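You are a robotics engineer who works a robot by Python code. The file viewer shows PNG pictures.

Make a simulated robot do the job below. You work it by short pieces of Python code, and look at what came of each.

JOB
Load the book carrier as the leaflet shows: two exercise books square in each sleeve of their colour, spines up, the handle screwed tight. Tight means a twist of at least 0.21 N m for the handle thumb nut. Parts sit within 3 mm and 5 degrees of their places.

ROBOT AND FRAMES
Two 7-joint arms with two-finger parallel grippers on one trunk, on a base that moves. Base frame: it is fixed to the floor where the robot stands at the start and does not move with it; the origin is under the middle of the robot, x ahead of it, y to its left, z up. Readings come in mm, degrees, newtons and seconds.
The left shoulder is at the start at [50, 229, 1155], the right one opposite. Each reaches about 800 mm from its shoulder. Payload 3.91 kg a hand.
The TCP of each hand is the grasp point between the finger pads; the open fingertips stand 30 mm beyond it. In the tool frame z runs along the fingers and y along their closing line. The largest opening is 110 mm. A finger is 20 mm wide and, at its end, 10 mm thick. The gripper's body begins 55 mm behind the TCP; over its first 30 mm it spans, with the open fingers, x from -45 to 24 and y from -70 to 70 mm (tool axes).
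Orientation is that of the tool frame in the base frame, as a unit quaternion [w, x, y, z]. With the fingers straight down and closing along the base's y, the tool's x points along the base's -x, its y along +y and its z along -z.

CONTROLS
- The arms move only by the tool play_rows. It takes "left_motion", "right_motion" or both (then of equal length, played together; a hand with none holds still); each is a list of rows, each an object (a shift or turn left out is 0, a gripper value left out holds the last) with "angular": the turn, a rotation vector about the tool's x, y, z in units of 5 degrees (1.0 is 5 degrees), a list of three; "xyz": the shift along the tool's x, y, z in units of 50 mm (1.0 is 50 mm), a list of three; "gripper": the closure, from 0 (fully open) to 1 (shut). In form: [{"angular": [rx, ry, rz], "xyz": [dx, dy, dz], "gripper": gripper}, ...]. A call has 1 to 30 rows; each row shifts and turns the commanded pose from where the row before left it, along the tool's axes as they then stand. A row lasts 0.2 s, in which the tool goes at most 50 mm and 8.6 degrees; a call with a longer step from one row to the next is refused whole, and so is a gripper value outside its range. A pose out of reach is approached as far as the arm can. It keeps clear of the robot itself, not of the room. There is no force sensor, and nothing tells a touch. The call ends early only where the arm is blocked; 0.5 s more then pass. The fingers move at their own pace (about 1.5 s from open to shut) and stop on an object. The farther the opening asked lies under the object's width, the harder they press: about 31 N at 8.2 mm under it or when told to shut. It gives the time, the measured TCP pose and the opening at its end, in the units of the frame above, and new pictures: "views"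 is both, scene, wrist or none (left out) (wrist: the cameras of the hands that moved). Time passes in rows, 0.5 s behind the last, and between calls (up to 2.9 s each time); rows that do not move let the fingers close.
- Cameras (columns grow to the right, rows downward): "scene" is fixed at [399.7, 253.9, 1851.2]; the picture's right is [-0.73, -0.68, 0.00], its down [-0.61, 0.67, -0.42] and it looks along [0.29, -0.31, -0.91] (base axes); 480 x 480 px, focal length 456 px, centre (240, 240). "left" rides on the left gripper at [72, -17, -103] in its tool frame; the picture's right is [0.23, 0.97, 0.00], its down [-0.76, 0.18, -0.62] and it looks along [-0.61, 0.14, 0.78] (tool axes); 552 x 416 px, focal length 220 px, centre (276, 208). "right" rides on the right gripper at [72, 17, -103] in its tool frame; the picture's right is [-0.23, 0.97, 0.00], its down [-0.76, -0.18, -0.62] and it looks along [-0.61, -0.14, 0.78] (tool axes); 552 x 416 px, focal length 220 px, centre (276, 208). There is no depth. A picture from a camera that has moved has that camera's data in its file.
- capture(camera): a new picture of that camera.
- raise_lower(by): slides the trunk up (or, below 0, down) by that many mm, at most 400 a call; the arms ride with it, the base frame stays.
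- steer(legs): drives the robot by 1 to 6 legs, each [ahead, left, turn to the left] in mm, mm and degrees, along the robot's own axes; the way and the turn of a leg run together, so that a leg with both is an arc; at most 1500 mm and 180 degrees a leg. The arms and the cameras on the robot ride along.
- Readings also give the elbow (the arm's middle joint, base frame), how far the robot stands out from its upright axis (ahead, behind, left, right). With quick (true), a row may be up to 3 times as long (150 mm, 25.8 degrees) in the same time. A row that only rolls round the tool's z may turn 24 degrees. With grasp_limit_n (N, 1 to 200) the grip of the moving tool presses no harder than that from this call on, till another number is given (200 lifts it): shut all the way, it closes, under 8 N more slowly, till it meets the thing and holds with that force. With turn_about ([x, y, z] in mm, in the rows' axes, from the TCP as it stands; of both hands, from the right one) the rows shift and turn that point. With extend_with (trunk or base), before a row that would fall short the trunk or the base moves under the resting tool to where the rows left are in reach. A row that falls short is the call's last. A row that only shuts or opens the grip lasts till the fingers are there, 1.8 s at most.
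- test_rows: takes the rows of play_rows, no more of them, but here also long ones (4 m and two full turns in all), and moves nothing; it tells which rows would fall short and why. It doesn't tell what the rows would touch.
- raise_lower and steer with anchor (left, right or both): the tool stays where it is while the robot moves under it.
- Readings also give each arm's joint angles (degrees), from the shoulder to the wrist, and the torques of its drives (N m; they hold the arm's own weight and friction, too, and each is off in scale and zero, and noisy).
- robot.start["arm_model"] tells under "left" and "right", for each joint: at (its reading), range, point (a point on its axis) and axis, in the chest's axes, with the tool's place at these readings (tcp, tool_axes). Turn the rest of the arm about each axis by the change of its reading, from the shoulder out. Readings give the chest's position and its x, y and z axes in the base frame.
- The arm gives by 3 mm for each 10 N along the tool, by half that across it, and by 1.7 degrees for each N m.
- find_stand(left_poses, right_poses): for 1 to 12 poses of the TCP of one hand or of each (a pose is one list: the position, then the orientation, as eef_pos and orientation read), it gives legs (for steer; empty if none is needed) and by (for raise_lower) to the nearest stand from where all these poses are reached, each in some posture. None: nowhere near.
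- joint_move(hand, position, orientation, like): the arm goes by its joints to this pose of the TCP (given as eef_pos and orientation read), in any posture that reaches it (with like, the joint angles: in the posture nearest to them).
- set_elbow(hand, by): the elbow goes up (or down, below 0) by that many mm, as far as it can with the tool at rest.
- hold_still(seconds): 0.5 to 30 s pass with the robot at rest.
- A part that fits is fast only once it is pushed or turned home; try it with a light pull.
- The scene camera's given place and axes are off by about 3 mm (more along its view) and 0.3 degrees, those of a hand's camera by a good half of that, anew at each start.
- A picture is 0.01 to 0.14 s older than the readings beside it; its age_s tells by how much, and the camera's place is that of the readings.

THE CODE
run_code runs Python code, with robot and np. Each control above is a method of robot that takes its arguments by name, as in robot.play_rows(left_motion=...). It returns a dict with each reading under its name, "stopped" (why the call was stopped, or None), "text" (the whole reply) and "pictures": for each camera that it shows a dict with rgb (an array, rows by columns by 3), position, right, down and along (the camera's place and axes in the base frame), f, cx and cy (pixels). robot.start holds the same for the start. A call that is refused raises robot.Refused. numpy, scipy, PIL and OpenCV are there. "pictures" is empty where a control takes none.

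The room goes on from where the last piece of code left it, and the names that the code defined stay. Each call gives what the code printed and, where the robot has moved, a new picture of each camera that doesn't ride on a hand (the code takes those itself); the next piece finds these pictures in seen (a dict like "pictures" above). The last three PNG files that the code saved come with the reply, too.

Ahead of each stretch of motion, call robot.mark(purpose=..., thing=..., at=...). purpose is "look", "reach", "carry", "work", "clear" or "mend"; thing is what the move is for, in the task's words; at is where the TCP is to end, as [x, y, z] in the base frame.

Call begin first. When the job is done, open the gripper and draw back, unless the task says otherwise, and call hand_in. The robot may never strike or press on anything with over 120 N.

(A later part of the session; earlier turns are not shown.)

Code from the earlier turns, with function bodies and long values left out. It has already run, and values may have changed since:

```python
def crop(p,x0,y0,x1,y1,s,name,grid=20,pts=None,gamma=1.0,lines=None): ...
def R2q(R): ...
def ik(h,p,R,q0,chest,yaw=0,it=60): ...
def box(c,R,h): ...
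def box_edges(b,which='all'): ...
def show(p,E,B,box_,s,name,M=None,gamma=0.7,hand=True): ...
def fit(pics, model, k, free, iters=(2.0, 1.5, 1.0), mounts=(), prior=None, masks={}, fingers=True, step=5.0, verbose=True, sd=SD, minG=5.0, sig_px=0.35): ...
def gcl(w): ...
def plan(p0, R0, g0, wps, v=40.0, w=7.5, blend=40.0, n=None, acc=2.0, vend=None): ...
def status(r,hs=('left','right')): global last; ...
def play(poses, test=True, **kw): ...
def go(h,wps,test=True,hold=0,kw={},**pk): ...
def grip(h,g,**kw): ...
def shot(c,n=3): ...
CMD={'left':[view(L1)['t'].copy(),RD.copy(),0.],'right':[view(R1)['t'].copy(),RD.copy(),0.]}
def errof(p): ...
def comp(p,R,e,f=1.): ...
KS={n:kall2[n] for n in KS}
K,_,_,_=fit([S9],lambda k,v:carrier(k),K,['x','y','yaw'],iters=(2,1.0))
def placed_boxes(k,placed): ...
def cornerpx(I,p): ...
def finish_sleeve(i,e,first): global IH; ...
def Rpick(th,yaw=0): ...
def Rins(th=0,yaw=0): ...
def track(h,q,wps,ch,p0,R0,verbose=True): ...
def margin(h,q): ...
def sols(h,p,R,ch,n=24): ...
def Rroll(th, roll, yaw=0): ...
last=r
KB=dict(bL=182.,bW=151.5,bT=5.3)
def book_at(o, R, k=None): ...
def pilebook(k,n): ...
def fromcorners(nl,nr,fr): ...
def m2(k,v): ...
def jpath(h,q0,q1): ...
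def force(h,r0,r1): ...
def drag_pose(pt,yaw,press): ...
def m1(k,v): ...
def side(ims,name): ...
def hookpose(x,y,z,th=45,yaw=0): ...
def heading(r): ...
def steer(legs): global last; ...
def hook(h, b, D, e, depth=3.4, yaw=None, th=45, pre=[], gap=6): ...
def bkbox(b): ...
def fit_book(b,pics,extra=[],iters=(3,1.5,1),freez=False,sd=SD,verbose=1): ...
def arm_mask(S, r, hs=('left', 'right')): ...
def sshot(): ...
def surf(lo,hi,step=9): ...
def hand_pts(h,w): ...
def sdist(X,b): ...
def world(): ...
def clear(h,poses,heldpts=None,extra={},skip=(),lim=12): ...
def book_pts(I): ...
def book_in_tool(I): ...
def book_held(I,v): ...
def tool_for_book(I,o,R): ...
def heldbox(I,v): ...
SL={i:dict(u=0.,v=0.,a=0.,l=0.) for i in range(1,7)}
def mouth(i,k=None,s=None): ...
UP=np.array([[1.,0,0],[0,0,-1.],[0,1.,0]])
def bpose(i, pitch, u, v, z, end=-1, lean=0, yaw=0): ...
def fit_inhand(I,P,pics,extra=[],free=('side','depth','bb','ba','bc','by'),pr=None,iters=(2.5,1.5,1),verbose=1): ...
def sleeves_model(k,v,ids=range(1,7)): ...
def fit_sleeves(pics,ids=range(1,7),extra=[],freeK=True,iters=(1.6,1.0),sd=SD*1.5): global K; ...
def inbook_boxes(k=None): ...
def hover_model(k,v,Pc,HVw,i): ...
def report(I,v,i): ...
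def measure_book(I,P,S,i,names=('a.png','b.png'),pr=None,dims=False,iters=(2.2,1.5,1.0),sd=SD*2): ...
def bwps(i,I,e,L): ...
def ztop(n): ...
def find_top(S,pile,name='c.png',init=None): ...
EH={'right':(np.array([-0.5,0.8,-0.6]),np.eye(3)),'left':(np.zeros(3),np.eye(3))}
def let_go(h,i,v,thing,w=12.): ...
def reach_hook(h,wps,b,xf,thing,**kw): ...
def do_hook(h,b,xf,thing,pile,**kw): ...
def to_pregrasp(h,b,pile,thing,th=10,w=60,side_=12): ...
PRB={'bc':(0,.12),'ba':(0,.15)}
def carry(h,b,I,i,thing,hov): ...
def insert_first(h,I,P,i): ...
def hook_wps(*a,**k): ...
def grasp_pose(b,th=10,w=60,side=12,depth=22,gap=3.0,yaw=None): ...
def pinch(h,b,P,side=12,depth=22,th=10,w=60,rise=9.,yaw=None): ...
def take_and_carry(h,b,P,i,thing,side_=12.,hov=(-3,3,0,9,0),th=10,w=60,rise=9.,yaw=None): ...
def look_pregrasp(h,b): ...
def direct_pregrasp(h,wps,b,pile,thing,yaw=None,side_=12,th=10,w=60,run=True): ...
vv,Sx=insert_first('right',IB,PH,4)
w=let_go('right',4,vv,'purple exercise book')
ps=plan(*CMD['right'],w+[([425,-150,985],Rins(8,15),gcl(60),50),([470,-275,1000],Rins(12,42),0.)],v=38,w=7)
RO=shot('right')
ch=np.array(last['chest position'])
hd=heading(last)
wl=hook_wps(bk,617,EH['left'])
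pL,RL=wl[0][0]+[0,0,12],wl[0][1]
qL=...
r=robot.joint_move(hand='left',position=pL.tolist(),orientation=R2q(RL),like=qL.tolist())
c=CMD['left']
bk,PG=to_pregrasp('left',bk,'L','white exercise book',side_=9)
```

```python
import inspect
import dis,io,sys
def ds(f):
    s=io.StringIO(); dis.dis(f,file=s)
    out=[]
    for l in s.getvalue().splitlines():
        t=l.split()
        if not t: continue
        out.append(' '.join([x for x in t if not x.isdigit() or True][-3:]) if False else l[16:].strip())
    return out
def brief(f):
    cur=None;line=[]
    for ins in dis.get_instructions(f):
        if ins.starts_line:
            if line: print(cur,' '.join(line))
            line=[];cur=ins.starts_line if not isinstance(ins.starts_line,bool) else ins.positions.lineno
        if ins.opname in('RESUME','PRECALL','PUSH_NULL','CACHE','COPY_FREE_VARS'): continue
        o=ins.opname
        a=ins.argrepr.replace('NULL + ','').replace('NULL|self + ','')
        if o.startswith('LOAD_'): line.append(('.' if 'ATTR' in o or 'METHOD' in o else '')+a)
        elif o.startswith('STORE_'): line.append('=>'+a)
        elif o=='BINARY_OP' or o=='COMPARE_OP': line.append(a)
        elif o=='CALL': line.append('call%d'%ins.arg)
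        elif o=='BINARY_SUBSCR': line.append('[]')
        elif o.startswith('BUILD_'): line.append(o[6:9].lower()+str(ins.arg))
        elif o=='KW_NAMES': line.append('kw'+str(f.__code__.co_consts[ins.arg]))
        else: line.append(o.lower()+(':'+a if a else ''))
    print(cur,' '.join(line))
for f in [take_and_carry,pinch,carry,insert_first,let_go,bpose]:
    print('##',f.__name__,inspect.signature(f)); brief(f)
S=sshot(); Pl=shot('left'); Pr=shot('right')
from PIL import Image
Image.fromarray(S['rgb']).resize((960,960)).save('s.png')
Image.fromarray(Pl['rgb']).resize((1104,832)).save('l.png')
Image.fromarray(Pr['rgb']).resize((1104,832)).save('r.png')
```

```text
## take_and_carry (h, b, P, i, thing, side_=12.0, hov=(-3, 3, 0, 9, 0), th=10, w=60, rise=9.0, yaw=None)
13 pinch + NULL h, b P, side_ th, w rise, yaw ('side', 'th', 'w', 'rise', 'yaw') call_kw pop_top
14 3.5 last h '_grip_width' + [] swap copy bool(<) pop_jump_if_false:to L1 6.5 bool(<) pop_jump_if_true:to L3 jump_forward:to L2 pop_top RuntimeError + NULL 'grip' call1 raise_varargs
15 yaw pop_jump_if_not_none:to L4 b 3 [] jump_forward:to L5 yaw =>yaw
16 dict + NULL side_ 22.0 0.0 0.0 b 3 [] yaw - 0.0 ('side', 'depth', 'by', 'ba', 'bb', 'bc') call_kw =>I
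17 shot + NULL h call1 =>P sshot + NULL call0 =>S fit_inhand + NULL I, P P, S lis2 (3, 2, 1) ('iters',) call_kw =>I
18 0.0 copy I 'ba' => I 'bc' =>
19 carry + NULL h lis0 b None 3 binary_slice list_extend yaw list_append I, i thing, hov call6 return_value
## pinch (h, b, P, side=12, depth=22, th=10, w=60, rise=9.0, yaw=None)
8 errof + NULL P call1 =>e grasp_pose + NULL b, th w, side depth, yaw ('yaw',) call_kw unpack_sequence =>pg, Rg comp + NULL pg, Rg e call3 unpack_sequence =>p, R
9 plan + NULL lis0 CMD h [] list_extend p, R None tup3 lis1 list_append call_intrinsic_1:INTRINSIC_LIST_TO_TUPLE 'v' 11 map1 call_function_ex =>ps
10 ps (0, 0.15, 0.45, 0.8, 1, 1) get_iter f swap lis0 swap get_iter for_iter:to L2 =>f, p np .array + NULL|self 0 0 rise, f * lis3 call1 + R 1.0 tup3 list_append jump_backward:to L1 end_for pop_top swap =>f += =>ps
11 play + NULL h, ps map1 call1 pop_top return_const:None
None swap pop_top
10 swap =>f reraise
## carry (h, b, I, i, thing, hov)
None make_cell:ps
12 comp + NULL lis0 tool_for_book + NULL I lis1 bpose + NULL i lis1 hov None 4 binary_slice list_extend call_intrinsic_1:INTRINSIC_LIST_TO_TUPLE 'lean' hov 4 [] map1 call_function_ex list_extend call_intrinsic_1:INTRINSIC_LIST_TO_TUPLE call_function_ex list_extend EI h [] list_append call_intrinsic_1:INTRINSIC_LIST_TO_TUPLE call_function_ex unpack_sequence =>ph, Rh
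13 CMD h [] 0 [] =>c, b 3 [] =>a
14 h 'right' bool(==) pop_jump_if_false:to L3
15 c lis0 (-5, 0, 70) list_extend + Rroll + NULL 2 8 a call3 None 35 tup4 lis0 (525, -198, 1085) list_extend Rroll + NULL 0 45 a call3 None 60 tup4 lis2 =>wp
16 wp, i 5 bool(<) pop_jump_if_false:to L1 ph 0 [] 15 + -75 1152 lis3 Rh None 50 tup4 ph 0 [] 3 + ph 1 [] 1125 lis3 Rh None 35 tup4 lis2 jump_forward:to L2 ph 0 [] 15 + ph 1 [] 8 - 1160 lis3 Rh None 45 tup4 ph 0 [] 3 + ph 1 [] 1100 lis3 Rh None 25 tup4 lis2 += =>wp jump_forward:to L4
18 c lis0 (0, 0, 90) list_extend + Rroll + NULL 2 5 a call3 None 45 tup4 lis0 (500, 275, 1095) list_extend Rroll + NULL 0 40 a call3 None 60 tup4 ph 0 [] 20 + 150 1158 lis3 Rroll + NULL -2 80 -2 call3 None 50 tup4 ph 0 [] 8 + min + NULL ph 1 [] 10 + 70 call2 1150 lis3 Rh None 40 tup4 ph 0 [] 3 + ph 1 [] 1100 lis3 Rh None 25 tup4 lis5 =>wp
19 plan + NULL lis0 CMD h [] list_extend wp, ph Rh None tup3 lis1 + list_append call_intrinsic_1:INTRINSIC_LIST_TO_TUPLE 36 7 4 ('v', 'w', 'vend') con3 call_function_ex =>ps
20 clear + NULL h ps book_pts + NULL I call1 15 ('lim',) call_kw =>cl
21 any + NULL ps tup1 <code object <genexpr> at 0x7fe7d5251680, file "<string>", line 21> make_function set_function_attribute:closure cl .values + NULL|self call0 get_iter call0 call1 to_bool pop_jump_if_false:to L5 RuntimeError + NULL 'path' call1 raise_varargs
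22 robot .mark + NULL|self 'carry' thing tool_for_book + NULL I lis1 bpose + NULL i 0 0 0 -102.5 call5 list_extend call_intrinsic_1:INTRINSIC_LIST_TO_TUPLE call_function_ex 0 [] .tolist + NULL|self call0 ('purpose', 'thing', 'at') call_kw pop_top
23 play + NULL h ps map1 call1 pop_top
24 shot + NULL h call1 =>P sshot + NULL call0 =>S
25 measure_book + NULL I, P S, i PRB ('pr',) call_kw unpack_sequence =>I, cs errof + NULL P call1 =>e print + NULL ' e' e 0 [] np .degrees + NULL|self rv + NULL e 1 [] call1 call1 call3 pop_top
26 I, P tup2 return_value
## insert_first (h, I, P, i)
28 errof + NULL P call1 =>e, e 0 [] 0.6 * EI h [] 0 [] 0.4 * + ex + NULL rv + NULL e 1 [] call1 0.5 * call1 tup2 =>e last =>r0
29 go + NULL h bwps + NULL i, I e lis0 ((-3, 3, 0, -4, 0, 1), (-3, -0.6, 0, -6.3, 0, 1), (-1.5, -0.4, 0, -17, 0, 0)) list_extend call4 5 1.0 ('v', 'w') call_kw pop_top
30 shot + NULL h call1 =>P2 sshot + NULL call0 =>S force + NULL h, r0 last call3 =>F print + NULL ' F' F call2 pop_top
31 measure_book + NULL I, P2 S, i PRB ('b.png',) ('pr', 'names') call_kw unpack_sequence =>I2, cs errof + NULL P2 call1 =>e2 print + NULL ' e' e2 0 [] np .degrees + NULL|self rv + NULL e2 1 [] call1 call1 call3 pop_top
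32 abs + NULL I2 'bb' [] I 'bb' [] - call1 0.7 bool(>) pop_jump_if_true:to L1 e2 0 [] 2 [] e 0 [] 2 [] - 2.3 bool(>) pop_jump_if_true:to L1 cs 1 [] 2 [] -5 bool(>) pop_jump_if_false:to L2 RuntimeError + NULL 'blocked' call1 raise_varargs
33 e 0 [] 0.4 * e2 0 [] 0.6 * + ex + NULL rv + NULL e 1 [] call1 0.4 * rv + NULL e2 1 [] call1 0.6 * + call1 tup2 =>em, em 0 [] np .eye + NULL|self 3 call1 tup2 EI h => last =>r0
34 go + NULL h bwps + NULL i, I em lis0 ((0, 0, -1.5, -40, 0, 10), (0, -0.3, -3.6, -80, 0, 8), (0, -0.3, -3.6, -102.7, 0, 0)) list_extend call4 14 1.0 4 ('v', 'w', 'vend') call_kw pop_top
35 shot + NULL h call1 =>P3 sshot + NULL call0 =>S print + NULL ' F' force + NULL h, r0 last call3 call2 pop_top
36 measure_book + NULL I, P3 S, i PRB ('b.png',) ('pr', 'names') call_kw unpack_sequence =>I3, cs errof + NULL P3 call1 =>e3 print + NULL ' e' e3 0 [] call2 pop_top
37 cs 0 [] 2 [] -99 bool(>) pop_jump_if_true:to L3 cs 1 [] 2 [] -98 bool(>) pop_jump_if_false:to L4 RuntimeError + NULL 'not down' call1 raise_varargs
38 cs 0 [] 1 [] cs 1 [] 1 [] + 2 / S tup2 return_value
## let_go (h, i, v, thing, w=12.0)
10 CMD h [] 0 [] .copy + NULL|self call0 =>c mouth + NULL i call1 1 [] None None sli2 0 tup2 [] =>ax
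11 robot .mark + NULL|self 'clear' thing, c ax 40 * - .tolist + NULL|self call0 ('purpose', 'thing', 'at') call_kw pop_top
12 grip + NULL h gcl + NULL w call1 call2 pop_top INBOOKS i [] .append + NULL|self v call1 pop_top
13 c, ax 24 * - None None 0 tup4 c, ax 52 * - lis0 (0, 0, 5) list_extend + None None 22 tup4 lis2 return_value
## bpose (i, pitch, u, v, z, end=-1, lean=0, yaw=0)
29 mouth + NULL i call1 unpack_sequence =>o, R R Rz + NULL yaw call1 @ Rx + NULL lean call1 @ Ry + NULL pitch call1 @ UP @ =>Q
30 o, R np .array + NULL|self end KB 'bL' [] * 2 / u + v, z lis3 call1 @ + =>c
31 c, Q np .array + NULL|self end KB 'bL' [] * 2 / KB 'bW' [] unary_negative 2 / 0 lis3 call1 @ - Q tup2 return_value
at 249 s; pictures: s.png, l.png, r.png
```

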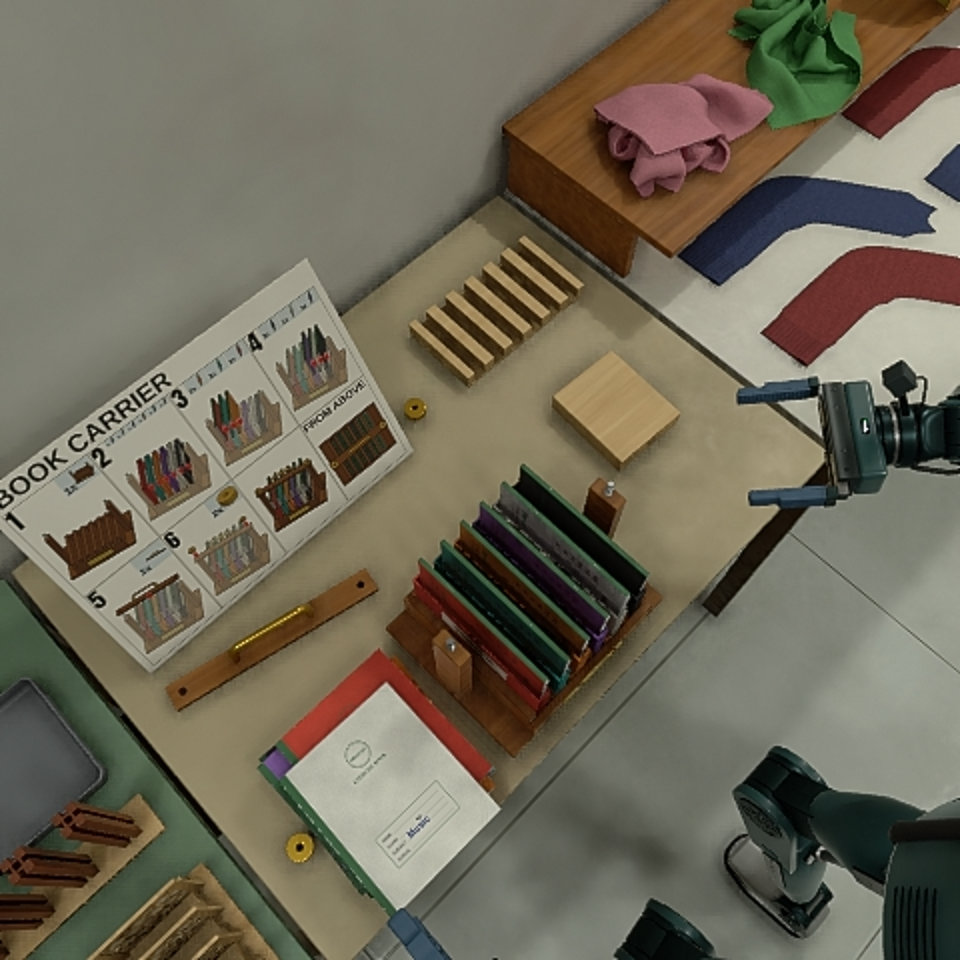

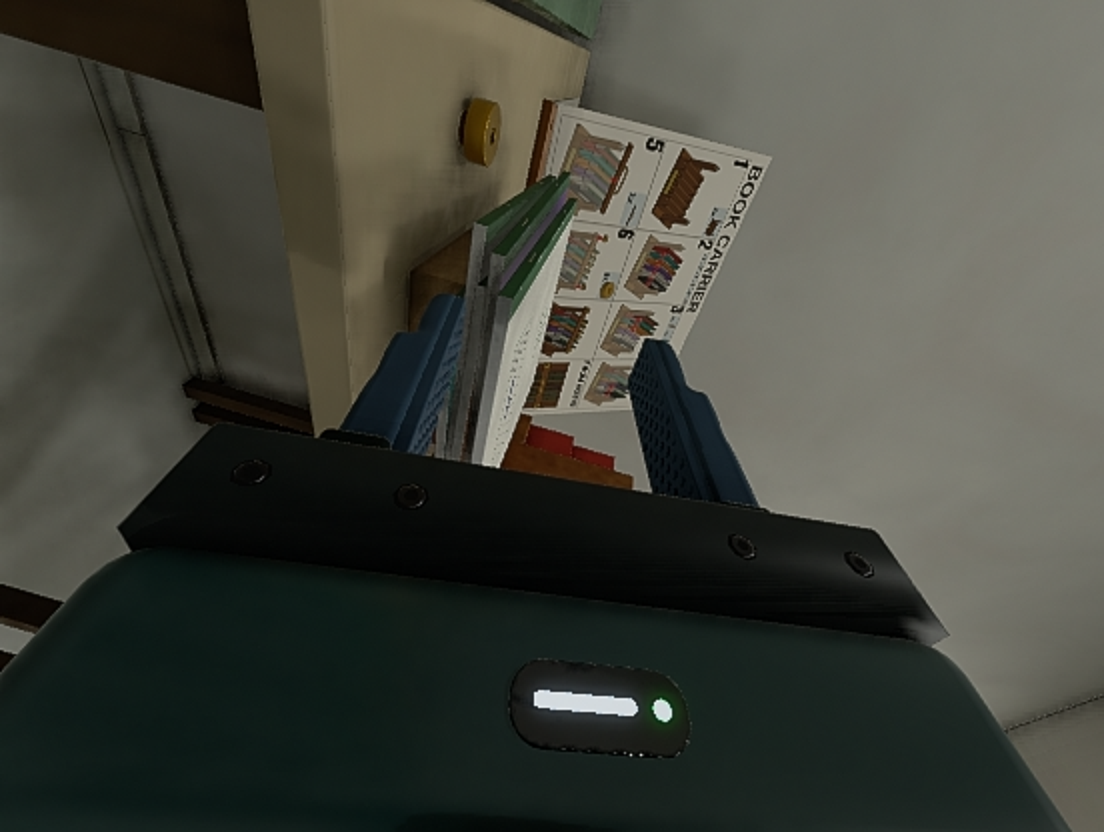

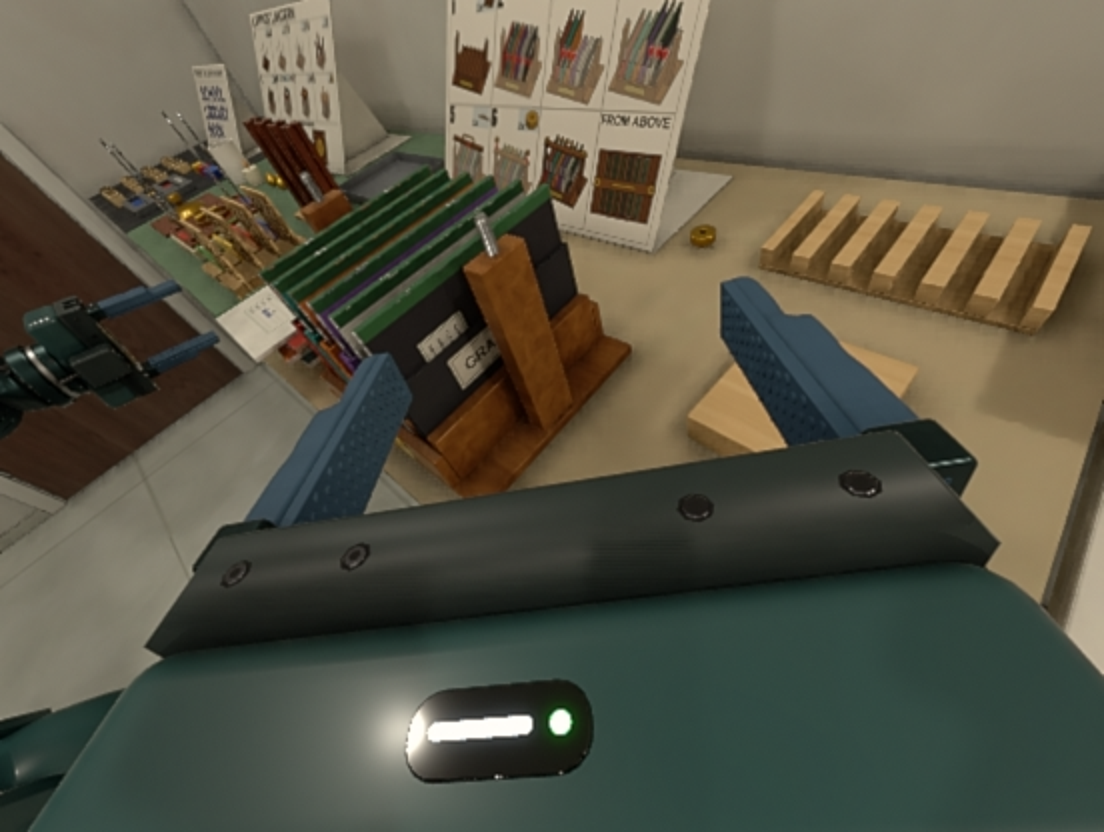

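```python
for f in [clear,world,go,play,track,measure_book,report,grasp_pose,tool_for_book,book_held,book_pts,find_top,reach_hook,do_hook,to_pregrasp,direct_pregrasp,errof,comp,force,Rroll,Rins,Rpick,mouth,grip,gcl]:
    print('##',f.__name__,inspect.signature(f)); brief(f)
print(K,KB,KS,SL,PRB)
```

```text
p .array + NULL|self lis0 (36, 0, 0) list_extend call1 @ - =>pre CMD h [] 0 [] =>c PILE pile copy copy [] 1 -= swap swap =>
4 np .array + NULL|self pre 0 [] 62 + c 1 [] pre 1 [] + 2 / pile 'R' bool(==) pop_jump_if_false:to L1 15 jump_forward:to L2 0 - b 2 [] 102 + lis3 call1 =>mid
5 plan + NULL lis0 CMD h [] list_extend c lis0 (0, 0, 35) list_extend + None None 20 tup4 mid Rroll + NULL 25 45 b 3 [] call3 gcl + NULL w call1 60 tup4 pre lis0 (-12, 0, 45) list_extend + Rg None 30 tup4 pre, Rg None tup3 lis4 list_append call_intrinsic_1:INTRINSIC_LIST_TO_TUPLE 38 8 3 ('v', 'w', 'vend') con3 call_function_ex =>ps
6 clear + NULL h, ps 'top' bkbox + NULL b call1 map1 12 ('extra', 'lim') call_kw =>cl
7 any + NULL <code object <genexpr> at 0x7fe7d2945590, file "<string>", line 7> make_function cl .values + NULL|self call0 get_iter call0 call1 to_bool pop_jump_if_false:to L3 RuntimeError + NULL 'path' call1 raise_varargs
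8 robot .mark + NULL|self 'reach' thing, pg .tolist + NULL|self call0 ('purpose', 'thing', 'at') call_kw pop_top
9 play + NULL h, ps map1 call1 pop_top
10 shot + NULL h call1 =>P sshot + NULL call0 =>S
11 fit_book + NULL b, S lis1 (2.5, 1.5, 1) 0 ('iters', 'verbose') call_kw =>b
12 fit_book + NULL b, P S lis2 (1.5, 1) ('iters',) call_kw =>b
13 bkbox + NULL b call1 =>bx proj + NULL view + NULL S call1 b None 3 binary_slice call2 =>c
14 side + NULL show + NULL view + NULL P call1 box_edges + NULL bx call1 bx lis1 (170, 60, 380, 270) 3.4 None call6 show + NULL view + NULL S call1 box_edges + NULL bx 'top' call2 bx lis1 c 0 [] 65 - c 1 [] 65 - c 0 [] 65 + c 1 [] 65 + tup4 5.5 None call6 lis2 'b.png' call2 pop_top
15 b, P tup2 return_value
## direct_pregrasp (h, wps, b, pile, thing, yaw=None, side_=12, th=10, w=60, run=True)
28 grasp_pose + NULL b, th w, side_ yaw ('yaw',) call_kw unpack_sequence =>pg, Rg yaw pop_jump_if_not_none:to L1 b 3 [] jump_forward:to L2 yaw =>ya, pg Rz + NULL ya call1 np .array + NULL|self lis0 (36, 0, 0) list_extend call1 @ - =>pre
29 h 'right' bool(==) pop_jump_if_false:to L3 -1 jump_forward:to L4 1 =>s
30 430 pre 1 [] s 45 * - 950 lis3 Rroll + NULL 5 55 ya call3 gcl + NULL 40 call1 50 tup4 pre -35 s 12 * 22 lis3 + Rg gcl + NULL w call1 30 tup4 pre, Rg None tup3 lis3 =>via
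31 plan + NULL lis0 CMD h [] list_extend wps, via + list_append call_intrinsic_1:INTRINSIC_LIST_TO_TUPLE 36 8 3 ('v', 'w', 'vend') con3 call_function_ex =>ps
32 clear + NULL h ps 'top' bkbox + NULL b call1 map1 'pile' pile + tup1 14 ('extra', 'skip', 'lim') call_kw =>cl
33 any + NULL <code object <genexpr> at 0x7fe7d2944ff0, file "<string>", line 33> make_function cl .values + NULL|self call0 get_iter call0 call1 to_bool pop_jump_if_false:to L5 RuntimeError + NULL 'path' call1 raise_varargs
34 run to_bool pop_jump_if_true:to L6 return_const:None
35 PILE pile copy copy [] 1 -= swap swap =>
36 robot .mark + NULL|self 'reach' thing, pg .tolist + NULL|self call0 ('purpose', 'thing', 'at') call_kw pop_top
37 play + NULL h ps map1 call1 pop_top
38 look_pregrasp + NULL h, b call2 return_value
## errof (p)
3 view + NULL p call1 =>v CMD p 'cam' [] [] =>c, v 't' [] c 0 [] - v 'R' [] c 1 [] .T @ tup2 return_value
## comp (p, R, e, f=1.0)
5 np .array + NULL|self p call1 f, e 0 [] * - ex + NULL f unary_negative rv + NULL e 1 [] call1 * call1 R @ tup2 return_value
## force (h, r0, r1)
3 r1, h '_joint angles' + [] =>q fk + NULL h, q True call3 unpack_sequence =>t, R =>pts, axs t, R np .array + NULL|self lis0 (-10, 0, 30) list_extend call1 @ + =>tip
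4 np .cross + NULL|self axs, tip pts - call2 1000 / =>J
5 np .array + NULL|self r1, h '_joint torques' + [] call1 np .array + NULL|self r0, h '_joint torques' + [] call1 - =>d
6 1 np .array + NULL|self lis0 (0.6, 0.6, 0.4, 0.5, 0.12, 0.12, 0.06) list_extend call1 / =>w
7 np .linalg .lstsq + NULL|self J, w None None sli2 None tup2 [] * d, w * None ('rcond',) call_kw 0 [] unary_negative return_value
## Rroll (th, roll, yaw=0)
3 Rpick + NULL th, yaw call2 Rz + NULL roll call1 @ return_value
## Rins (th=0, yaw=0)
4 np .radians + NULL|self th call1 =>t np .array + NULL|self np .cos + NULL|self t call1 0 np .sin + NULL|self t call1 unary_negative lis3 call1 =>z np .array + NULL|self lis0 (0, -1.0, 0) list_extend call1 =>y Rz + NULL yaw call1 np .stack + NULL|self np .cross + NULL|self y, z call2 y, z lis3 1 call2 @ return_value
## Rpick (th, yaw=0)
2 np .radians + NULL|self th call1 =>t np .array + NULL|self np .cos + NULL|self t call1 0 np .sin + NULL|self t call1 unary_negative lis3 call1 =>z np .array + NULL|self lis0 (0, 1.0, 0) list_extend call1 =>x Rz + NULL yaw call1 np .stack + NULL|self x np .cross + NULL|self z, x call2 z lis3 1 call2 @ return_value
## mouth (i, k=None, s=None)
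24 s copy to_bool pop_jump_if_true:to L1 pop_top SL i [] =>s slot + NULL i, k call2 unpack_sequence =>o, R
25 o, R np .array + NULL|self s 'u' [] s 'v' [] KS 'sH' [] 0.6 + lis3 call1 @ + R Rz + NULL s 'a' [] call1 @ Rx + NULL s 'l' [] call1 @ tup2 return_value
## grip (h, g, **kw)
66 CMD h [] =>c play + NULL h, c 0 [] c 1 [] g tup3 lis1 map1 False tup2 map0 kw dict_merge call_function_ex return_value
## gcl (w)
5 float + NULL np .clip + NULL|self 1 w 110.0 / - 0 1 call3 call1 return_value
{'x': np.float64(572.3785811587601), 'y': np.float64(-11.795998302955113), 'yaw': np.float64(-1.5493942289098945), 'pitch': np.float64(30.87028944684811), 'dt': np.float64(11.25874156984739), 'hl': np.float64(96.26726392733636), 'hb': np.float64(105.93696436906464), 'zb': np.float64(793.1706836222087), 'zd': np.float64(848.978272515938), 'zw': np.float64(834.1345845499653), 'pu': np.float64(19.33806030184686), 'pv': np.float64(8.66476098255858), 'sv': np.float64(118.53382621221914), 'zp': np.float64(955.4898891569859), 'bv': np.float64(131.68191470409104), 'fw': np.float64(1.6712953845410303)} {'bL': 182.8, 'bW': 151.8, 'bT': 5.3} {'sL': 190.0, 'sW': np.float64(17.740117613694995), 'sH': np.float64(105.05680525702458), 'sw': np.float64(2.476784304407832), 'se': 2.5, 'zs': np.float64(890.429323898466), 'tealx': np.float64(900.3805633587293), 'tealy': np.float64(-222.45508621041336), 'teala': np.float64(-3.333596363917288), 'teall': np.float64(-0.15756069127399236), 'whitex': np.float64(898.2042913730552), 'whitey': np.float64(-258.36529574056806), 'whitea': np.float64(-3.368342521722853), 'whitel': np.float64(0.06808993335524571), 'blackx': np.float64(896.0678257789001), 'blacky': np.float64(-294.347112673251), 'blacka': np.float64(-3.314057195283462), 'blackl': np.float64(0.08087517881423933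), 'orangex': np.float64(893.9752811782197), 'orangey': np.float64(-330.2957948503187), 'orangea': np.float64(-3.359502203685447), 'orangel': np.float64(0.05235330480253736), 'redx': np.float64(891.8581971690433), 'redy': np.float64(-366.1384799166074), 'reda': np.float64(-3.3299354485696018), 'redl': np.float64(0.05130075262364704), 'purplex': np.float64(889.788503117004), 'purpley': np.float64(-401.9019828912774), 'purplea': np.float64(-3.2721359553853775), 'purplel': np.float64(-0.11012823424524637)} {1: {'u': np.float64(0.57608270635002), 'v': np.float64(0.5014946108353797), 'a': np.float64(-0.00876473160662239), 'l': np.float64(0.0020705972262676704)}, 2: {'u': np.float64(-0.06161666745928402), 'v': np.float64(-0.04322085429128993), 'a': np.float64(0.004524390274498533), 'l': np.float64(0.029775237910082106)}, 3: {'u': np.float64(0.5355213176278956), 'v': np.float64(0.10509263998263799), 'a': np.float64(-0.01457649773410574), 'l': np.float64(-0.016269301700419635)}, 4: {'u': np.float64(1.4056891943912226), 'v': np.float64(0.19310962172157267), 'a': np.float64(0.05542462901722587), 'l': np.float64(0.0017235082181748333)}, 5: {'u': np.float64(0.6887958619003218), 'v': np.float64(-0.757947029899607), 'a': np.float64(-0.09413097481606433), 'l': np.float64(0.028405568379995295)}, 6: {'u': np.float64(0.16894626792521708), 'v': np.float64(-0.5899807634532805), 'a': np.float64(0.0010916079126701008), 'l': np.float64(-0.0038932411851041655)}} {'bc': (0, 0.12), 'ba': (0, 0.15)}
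at 249 s; pictures: none, as the robot has not moved
```

```python
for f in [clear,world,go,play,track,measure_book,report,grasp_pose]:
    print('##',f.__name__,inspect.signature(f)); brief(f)
```

```text
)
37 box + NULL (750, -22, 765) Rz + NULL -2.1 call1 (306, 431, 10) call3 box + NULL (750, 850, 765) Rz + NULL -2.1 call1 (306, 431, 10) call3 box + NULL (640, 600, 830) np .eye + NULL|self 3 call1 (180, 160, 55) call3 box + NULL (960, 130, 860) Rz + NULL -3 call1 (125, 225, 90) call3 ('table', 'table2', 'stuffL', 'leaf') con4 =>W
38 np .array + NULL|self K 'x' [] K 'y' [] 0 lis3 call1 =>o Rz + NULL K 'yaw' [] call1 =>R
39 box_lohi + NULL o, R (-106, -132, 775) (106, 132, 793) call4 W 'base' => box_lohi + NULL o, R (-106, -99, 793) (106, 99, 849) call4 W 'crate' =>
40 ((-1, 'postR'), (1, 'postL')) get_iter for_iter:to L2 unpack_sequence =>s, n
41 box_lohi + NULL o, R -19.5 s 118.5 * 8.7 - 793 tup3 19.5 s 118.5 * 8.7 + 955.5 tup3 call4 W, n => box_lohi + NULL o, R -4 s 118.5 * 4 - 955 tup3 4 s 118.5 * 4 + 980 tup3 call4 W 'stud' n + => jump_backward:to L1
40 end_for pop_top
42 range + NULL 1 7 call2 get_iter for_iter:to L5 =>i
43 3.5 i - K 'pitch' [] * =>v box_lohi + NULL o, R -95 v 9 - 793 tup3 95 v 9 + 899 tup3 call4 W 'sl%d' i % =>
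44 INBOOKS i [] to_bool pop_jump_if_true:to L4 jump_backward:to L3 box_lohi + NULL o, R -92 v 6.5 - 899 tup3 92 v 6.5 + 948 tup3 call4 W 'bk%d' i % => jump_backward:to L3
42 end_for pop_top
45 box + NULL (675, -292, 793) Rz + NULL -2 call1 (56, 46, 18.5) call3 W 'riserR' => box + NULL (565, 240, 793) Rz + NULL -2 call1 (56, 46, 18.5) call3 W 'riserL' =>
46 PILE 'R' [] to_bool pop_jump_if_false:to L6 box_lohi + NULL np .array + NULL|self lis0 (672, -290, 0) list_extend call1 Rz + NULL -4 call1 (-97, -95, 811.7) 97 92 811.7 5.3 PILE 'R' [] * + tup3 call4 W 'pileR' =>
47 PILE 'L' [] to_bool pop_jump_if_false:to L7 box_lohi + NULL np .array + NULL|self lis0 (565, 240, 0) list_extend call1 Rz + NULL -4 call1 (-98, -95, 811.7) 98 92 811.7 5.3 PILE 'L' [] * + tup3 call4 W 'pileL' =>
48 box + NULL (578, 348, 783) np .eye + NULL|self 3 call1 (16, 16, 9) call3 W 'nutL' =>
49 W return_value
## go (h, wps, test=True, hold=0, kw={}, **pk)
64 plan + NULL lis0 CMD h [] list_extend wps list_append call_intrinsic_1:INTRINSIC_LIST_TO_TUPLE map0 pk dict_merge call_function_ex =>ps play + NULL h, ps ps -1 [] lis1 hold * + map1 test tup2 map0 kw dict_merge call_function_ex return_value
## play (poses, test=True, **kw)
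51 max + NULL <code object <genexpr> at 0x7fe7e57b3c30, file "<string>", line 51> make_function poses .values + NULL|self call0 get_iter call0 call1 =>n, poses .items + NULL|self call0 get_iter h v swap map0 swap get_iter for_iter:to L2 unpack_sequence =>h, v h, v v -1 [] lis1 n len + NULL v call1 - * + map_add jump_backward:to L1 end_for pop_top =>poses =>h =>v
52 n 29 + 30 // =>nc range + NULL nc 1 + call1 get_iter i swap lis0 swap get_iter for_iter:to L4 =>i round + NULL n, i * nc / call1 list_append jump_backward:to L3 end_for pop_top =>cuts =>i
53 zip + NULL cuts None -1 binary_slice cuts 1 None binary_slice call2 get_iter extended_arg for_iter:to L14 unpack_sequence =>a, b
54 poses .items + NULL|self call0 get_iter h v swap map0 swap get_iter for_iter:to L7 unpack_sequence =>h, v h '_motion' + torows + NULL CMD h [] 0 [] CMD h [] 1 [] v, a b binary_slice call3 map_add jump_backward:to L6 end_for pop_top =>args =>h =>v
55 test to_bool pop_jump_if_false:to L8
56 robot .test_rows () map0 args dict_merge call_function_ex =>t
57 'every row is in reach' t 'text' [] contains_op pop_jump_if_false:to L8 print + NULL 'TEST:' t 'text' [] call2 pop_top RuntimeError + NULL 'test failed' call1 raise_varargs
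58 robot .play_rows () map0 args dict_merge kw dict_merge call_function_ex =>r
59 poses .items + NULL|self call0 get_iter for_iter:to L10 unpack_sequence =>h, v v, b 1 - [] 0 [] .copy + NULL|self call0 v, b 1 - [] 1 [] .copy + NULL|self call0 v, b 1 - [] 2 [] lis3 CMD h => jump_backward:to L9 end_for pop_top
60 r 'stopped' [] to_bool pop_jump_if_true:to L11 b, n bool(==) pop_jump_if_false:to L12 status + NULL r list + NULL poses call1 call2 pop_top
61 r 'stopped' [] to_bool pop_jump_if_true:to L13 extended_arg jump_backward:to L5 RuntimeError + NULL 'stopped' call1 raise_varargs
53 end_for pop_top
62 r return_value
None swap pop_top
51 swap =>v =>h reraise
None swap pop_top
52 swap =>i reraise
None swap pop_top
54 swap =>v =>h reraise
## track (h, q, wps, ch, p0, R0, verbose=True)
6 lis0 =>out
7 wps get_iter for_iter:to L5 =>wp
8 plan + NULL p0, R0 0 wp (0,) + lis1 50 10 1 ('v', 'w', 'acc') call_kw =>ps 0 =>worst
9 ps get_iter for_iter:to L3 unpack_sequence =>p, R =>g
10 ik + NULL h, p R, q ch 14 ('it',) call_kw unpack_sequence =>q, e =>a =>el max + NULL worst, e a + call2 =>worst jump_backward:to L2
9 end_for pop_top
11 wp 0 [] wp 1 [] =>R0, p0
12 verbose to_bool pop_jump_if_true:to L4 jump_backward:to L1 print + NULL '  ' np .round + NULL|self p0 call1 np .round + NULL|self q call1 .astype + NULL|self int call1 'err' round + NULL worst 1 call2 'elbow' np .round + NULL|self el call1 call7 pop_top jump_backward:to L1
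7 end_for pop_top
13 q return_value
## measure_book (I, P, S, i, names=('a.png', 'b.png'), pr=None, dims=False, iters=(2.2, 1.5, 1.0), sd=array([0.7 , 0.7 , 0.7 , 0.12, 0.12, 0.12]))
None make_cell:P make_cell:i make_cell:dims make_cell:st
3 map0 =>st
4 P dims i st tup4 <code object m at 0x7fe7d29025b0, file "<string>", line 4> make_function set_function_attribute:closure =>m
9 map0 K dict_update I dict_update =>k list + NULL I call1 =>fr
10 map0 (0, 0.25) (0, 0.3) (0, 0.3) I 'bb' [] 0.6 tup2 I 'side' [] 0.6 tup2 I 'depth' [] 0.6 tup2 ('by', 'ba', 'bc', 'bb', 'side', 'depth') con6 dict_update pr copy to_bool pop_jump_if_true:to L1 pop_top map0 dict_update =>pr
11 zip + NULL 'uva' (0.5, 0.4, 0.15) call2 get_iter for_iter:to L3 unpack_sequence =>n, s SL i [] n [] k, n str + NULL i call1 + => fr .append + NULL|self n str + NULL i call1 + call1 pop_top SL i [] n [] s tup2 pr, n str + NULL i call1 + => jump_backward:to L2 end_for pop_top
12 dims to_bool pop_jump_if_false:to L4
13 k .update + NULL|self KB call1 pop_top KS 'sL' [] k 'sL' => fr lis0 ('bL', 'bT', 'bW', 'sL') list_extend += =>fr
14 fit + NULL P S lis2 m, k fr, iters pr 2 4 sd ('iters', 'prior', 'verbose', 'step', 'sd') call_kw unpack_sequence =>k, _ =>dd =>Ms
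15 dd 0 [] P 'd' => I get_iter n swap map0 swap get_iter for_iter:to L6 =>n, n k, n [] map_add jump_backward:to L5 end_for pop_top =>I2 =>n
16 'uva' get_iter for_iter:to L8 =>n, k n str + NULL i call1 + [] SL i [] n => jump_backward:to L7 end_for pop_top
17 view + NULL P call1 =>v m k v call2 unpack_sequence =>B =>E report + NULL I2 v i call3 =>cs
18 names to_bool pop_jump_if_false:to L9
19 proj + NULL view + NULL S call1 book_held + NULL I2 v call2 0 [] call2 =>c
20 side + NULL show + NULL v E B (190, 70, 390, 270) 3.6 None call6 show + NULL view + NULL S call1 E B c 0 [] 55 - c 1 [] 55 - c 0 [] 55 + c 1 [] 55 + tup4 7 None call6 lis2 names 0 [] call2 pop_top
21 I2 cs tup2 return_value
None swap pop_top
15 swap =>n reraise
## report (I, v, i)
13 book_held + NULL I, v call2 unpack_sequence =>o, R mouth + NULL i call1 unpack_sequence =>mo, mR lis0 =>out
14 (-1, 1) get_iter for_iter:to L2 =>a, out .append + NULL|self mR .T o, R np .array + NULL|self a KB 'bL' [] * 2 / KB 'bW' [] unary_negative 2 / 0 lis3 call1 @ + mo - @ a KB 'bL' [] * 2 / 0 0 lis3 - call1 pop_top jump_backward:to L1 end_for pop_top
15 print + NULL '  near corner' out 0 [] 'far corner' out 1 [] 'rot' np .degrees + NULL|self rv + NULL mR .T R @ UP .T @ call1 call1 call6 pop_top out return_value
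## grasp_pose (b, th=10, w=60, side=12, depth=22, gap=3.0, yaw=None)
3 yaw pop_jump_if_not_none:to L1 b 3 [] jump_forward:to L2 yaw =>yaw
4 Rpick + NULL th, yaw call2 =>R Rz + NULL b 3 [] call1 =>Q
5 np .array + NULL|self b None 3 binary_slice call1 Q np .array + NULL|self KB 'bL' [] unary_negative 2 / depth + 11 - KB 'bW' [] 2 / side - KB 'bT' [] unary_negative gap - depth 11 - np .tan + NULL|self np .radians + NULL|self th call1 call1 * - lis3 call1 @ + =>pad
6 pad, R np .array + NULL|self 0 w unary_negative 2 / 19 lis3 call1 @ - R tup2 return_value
at 249 s; pictures: none, as the robot has not moved
```

```python
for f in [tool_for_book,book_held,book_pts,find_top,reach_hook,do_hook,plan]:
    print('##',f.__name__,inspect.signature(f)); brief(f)
```

```text
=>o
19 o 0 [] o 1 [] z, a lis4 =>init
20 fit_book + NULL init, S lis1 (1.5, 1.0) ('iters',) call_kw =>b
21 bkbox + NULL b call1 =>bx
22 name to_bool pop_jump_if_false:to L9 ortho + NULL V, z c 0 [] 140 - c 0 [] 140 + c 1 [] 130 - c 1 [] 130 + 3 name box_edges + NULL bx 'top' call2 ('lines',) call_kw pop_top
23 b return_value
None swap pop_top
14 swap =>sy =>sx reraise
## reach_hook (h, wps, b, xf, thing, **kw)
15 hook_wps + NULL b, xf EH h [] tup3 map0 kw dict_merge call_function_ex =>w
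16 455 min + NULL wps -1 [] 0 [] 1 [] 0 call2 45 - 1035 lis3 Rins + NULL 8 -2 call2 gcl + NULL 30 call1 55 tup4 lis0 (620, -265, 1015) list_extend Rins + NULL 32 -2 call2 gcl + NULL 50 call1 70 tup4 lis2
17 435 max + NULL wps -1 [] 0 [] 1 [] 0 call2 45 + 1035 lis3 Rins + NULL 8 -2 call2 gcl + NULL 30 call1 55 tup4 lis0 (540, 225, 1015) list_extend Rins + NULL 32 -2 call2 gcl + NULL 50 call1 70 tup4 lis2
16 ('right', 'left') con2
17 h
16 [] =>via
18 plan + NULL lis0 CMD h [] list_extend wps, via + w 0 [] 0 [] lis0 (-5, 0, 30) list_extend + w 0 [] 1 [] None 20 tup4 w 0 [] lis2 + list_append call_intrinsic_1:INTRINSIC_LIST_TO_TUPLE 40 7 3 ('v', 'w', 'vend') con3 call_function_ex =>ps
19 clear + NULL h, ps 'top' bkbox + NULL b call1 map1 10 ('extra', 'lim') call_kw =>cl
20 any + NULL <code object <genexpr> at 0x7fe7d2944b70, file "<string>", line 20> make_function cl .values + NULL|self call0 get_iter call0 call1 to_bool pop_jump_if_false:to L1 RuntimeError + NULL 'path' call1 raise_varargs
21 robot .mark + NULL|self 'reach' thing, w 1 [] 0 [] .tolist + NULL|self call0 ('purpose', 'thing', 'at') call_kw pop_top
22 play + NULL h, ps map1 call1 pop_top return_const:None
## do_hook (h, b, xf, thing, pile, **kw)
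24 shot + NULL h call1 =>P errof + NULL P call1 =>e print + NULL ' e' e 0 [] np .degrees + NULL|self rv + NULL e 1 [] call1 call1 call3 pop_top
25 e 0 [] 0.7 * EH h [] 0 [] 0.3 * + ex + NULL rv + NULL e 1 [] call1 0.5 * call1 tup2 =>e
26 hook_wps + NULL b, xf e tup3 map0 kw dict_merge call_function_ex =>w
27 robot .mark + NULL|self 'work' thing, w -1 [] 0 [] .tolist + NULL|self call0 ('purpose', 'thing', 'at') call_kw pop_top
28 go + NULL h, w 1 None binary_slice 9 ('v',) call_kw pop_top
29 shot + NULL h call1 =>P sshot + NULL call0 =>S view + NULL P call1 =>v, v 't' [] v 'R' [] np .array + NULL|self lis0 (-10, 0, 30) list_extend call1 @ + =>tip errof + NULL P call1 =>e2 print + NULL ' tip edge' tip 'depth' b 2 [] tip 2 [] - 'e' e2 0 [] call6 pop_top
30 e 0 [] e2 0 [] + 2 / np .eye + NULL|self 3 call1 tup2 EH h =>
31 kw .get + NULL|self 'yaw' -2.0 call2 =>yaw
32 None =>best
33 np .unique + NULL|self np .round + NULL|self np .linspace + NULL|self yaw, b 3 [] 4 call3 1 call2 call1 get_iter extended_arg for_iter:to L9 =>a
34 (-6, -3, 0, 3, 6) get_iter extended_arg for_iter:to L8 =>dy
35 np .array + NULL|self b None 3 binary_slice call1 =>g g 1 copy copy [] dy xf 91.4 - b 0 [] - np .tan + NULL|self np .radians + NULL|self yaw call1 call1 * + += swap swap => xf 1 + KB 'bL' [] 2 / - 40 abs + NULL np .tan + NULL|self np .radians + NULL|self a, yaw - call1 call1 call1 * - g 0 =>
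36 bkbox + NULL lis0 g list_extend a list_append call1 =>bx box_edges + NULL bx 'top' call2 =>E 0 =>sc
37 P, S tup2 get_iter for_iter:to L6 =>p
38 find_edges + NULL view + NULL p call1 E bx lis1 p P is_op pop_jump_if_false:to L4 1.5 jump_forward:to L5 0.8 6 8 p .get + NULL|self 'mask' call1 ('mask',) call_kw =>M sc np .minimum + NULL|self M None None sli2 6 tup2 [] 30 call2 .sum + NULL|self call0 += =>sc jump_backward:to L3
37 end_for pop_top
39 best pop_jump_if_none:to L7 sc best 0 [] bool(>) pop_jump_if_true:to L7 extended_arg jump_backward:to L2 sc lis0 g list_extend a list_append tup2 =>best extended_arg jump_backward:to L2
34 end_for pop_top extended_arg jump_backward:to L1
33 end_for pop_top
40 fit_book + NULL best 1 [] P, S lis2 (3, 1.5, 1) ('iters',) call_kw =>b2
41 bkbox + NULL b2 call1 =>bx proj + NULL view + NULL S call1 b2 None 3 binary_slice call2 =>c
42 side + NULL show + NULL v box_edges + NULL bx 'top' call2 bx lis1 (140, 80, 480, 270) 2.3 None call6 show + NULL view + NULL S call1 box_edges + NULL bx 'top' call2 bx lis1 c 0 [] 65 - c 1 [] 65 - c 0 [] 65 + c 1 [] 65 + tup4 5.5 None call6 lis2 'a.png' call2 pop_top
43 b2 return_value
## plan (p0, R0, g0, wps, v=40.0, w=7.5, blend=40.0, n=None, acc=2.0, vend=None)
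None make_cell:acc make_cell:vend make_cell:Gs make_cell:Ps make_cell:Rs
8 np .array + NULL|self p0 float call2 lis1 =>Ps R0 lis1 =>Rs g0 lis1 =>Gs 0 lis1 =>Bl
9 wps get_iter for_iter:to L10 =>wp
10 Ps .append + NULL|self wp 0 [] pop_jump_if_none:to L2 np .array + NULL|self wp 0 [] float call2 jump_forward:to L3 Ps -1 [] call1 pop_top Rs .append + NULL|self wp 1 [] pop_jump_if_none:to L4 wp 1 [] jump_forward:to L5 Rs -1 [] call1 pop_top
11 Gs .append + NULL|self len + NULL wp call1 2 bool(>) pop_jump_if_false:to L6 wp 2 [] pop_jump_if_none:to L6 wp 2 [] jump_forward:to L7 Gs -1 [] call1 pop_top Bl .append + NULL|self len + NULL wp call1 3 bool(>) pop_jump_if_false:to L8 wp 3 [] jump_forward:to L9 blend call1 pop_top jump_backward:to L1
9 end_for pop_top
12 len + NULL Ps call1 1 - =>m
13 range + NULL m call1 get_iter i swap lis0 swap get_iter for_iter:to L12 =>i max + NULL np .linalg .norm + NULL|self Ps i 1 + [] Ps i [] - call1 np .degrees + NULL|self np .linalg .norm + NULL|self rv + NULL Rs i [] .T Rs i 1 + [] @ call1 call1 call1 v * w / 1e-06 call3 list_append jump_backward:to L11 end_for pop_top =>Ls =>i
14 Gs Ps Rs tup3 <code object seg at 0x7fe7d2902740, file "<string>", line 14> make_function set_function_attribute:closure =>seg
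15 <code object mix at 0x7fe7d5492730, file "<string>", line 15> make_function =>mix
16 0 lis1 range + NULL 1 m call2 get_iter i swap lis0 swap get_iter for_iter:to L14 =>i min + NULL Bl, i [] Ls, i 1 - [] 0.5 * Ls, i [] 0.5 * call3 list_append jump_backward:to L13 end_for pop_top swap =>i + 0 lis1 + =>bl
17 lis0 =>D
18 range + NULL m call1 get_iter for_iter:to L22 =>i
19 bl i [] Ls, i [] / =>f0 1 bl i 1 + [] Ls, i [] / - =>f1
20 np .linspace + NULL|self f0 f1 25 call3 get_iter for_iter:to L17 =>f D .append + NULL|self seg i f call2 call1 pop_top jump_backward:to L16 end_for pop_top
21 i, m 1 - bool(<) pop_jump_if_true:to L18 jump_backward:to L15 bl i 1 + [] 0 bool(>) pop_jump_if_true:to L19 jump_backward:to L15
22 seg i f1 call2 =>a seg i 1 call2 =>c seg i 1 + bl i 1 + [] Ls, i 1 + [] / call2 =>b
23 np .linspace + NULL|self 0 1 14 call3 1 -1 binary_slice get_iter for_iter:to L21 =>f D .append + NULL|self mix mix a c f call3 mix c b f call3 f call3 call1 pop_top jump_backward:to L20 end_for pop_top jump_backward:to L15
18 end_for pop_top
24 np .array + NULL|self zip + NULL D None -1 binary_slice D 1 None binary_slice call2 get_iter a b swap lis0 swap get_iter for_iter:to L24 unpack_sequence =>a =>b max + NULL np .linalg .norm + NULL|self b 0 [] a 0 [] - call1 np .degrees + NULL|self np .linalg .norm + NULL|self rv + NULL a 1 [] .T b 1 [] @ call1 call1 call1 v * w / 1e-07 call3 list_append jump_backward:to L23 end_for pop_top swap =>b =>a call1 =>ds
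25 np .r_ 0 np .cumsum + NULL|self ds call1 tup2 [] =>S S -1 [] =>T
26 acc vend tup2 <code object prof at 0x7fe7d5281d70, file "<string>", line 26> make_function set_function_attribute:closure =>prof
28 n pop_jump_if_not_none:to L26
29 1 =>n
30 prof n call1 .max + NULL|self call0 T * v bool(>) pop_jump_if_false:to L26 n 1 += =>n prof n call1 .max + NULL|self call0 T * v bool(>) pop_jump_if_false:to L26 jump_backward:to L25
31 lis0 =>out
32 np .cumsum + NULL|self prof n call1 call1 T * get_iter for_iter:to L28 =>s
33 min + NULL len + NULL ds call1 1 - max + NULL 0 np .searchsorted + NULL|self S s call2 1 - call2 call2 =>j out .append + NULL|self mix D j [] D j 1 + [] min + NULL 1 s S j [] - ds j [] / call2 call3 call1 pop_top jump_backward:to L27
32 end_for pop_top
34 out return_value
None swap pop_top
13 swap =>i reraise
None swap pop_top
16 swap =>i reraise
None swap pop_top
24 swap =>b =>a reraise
at 249 s; pictures: none, as the robot has not moved
```

```python
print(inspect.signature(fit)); brief(fit)
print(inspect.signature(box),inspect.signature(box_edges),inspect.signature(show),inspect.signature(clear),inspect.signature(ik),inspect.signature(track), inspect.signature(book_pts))
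brief(box);brief(box_edges); brief(book_held); brief(tool_for_book); print(UP)
for c in measure_book.__code__.co_consts:
    if hasattr(c,'co_code'): 
        import types
        class F_: pass
        f=F_(); f.__code__=c
        cur=None;line=[]
        print([ (i.argrepr) for i in dis.get_instructions(c) if i.argrepr])
```

```text
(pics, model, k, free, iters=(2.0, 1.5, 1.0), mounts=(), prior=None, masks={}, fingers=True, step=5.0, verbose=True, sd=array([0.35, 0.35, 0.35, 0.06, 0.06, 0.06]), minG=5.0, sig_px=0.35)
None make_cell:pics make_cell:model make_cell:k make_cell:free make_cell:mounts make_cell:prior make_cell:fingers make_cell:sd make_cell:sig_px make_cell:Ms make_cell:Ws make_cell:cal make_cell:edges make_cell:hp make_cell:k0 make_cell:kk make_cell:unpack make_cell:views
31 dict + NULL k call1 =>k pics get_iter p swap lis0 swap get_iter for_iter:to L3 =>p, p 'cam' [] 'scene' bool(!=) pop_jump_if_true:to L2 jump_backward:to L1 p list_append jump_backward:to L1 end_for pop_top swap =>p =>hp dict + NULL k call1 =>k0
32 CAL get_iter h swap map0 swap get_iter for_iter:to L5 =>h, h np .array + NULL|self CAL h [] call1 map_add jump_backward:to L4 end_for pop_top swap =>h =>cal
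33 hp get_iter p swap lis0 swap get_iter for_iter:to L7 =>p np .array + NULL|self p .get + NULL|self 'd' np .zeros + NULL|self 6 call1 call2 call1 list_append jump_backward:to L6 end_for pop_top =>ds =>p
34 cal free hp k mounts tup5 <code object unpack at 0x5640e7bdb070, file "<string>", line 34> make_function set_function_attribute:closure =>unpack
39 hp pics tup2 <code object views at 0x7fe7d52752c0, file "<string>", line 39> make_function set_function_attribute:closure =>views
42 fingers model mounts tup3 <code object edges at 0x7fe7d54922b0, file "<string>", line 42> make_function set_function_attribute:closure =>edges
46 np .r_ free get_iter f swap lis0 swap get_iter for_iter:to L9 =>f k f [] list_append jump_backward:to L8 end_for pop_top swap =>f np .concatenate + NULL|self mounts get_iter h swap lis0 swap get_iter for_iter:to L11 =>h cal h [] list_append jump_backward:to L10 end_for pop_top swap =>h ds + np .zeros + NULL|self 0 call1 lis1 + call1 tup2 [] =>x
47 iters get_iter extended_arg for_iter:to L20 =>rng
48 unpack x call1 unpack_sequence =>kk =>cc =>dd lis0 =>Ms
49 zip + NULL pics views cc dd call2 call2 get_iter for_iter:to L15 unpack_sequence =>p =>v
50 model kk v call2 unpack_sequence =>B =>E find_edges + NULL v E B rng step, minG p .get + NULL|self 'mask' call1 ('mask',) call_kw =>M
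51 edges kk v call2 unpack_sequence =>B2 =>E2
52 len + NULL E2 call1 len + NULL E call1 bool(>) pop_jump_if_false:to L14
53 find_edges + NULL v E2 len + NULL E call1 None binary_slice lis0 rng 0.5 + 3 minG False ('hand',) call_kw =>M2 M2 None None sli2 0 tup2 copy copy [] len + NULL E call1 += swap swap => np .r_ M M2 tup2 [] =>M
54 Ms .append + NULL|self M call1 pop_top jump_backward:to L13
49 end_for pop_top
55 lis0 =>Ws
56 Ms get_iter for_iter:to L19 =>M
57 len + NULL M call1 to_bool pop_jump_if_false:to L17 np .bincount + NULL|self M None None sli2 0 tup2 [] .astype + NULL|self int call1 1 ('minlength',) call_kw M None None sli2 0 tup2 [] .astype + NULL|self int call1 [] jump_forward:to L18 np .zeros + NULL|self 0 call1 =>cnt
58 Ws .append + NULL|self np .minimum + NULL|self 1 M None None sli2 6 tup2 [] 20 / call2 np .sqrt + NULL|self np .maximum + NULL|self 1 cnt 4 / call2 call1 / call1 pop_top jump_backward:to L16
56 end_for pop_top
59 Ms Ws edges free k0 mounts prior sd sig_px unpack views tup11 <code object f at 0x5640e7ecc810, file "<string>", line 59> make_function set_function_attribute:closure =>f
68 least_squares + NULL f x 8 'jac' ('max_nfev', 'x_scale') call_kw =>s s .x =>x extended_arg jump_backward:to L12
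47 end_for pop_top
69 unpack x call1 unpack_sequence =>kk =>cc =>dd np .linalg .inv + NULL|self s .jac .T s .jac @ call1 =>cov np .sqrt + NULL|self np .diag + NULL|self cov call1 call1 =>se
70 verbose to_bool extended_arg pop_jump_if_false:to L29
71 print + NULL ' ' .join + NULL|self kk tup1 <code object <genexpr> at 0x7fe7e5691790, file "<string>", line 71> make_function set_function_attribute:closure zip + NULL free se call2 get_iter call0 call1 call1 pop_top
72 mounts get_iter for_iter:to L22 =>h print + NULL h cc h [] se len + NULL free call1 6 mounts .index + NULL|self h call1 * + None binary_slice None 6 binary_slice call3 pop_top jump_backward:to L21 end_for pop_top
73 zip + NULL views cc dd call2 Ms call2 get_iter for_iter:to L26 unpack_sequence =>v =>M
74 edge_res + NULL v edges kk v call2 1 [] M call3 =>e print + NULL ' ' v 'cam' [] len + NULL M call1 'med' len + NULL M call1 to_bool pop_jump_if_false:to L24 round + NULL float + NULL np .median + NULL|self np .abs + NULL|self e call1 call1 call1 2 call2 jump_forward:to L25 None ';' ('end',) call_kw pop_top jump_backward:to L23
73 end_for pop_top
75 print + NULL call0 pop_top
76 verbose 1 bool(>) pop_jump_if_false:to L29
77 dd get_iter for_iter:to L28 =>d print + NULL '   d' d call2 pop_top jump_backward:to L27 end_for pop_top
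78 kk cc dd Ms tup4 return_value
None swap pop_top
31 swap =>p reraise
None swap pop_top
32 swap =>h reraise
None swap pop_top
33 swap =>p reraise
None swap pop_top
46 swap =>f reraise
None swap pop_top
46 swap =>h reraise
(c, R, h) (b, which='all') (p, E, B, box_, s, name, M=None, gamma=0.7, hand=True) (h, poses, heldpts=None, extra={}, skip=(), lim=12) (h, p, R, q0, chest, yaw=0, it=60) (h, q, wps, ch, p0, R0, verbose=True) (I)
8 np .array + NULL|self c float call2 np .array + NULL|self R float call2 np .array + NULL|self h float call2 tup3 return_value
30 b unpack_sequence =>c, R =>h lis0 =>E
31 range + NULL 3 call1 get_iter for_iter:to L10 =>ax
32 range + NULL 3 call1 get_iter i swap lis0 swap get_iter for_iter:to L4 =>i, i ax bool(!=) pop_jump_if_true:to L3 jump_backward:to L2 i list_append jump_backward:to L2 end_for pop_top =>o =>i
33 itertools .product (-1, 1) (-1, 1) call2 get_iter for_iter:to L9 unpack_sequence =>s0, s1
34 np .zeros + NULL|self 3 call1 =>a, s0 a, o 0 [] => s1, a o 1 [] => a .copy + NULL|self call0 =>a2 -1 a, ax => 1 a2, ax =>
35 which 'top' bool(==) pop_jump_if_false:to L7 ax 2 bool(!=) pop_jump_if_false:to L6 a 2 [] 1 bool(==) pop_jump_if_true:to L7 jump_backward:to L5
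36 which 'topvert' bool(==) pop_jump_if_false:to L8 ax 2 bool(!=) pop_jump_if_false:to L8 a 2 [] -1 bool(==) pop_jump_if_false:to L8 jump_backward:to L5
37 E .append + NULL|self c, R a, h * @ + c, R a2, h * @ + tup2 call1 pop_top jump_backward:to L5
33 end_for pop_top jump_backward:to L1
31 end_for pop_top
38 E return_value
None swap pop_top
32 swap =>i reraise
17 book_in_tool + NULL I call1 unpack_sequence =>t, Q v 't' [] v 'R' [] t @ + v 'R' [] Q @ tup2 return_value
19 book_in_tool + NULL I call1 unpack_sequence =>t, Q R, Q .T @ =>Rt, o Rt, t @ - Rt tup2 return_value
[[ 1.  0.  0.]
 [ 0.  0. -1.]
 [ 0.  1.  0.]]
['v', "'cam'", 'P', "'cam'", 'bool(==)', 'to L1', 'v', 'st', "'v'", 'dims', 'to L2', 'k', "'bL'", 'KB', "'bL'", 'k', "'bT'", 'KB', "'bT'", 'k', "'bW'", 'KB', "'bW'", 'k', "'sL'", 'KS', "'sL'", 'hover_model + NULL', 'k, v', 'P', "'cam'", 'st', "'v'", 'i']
at 249 s; pictures: none, as the robot has not moved
```

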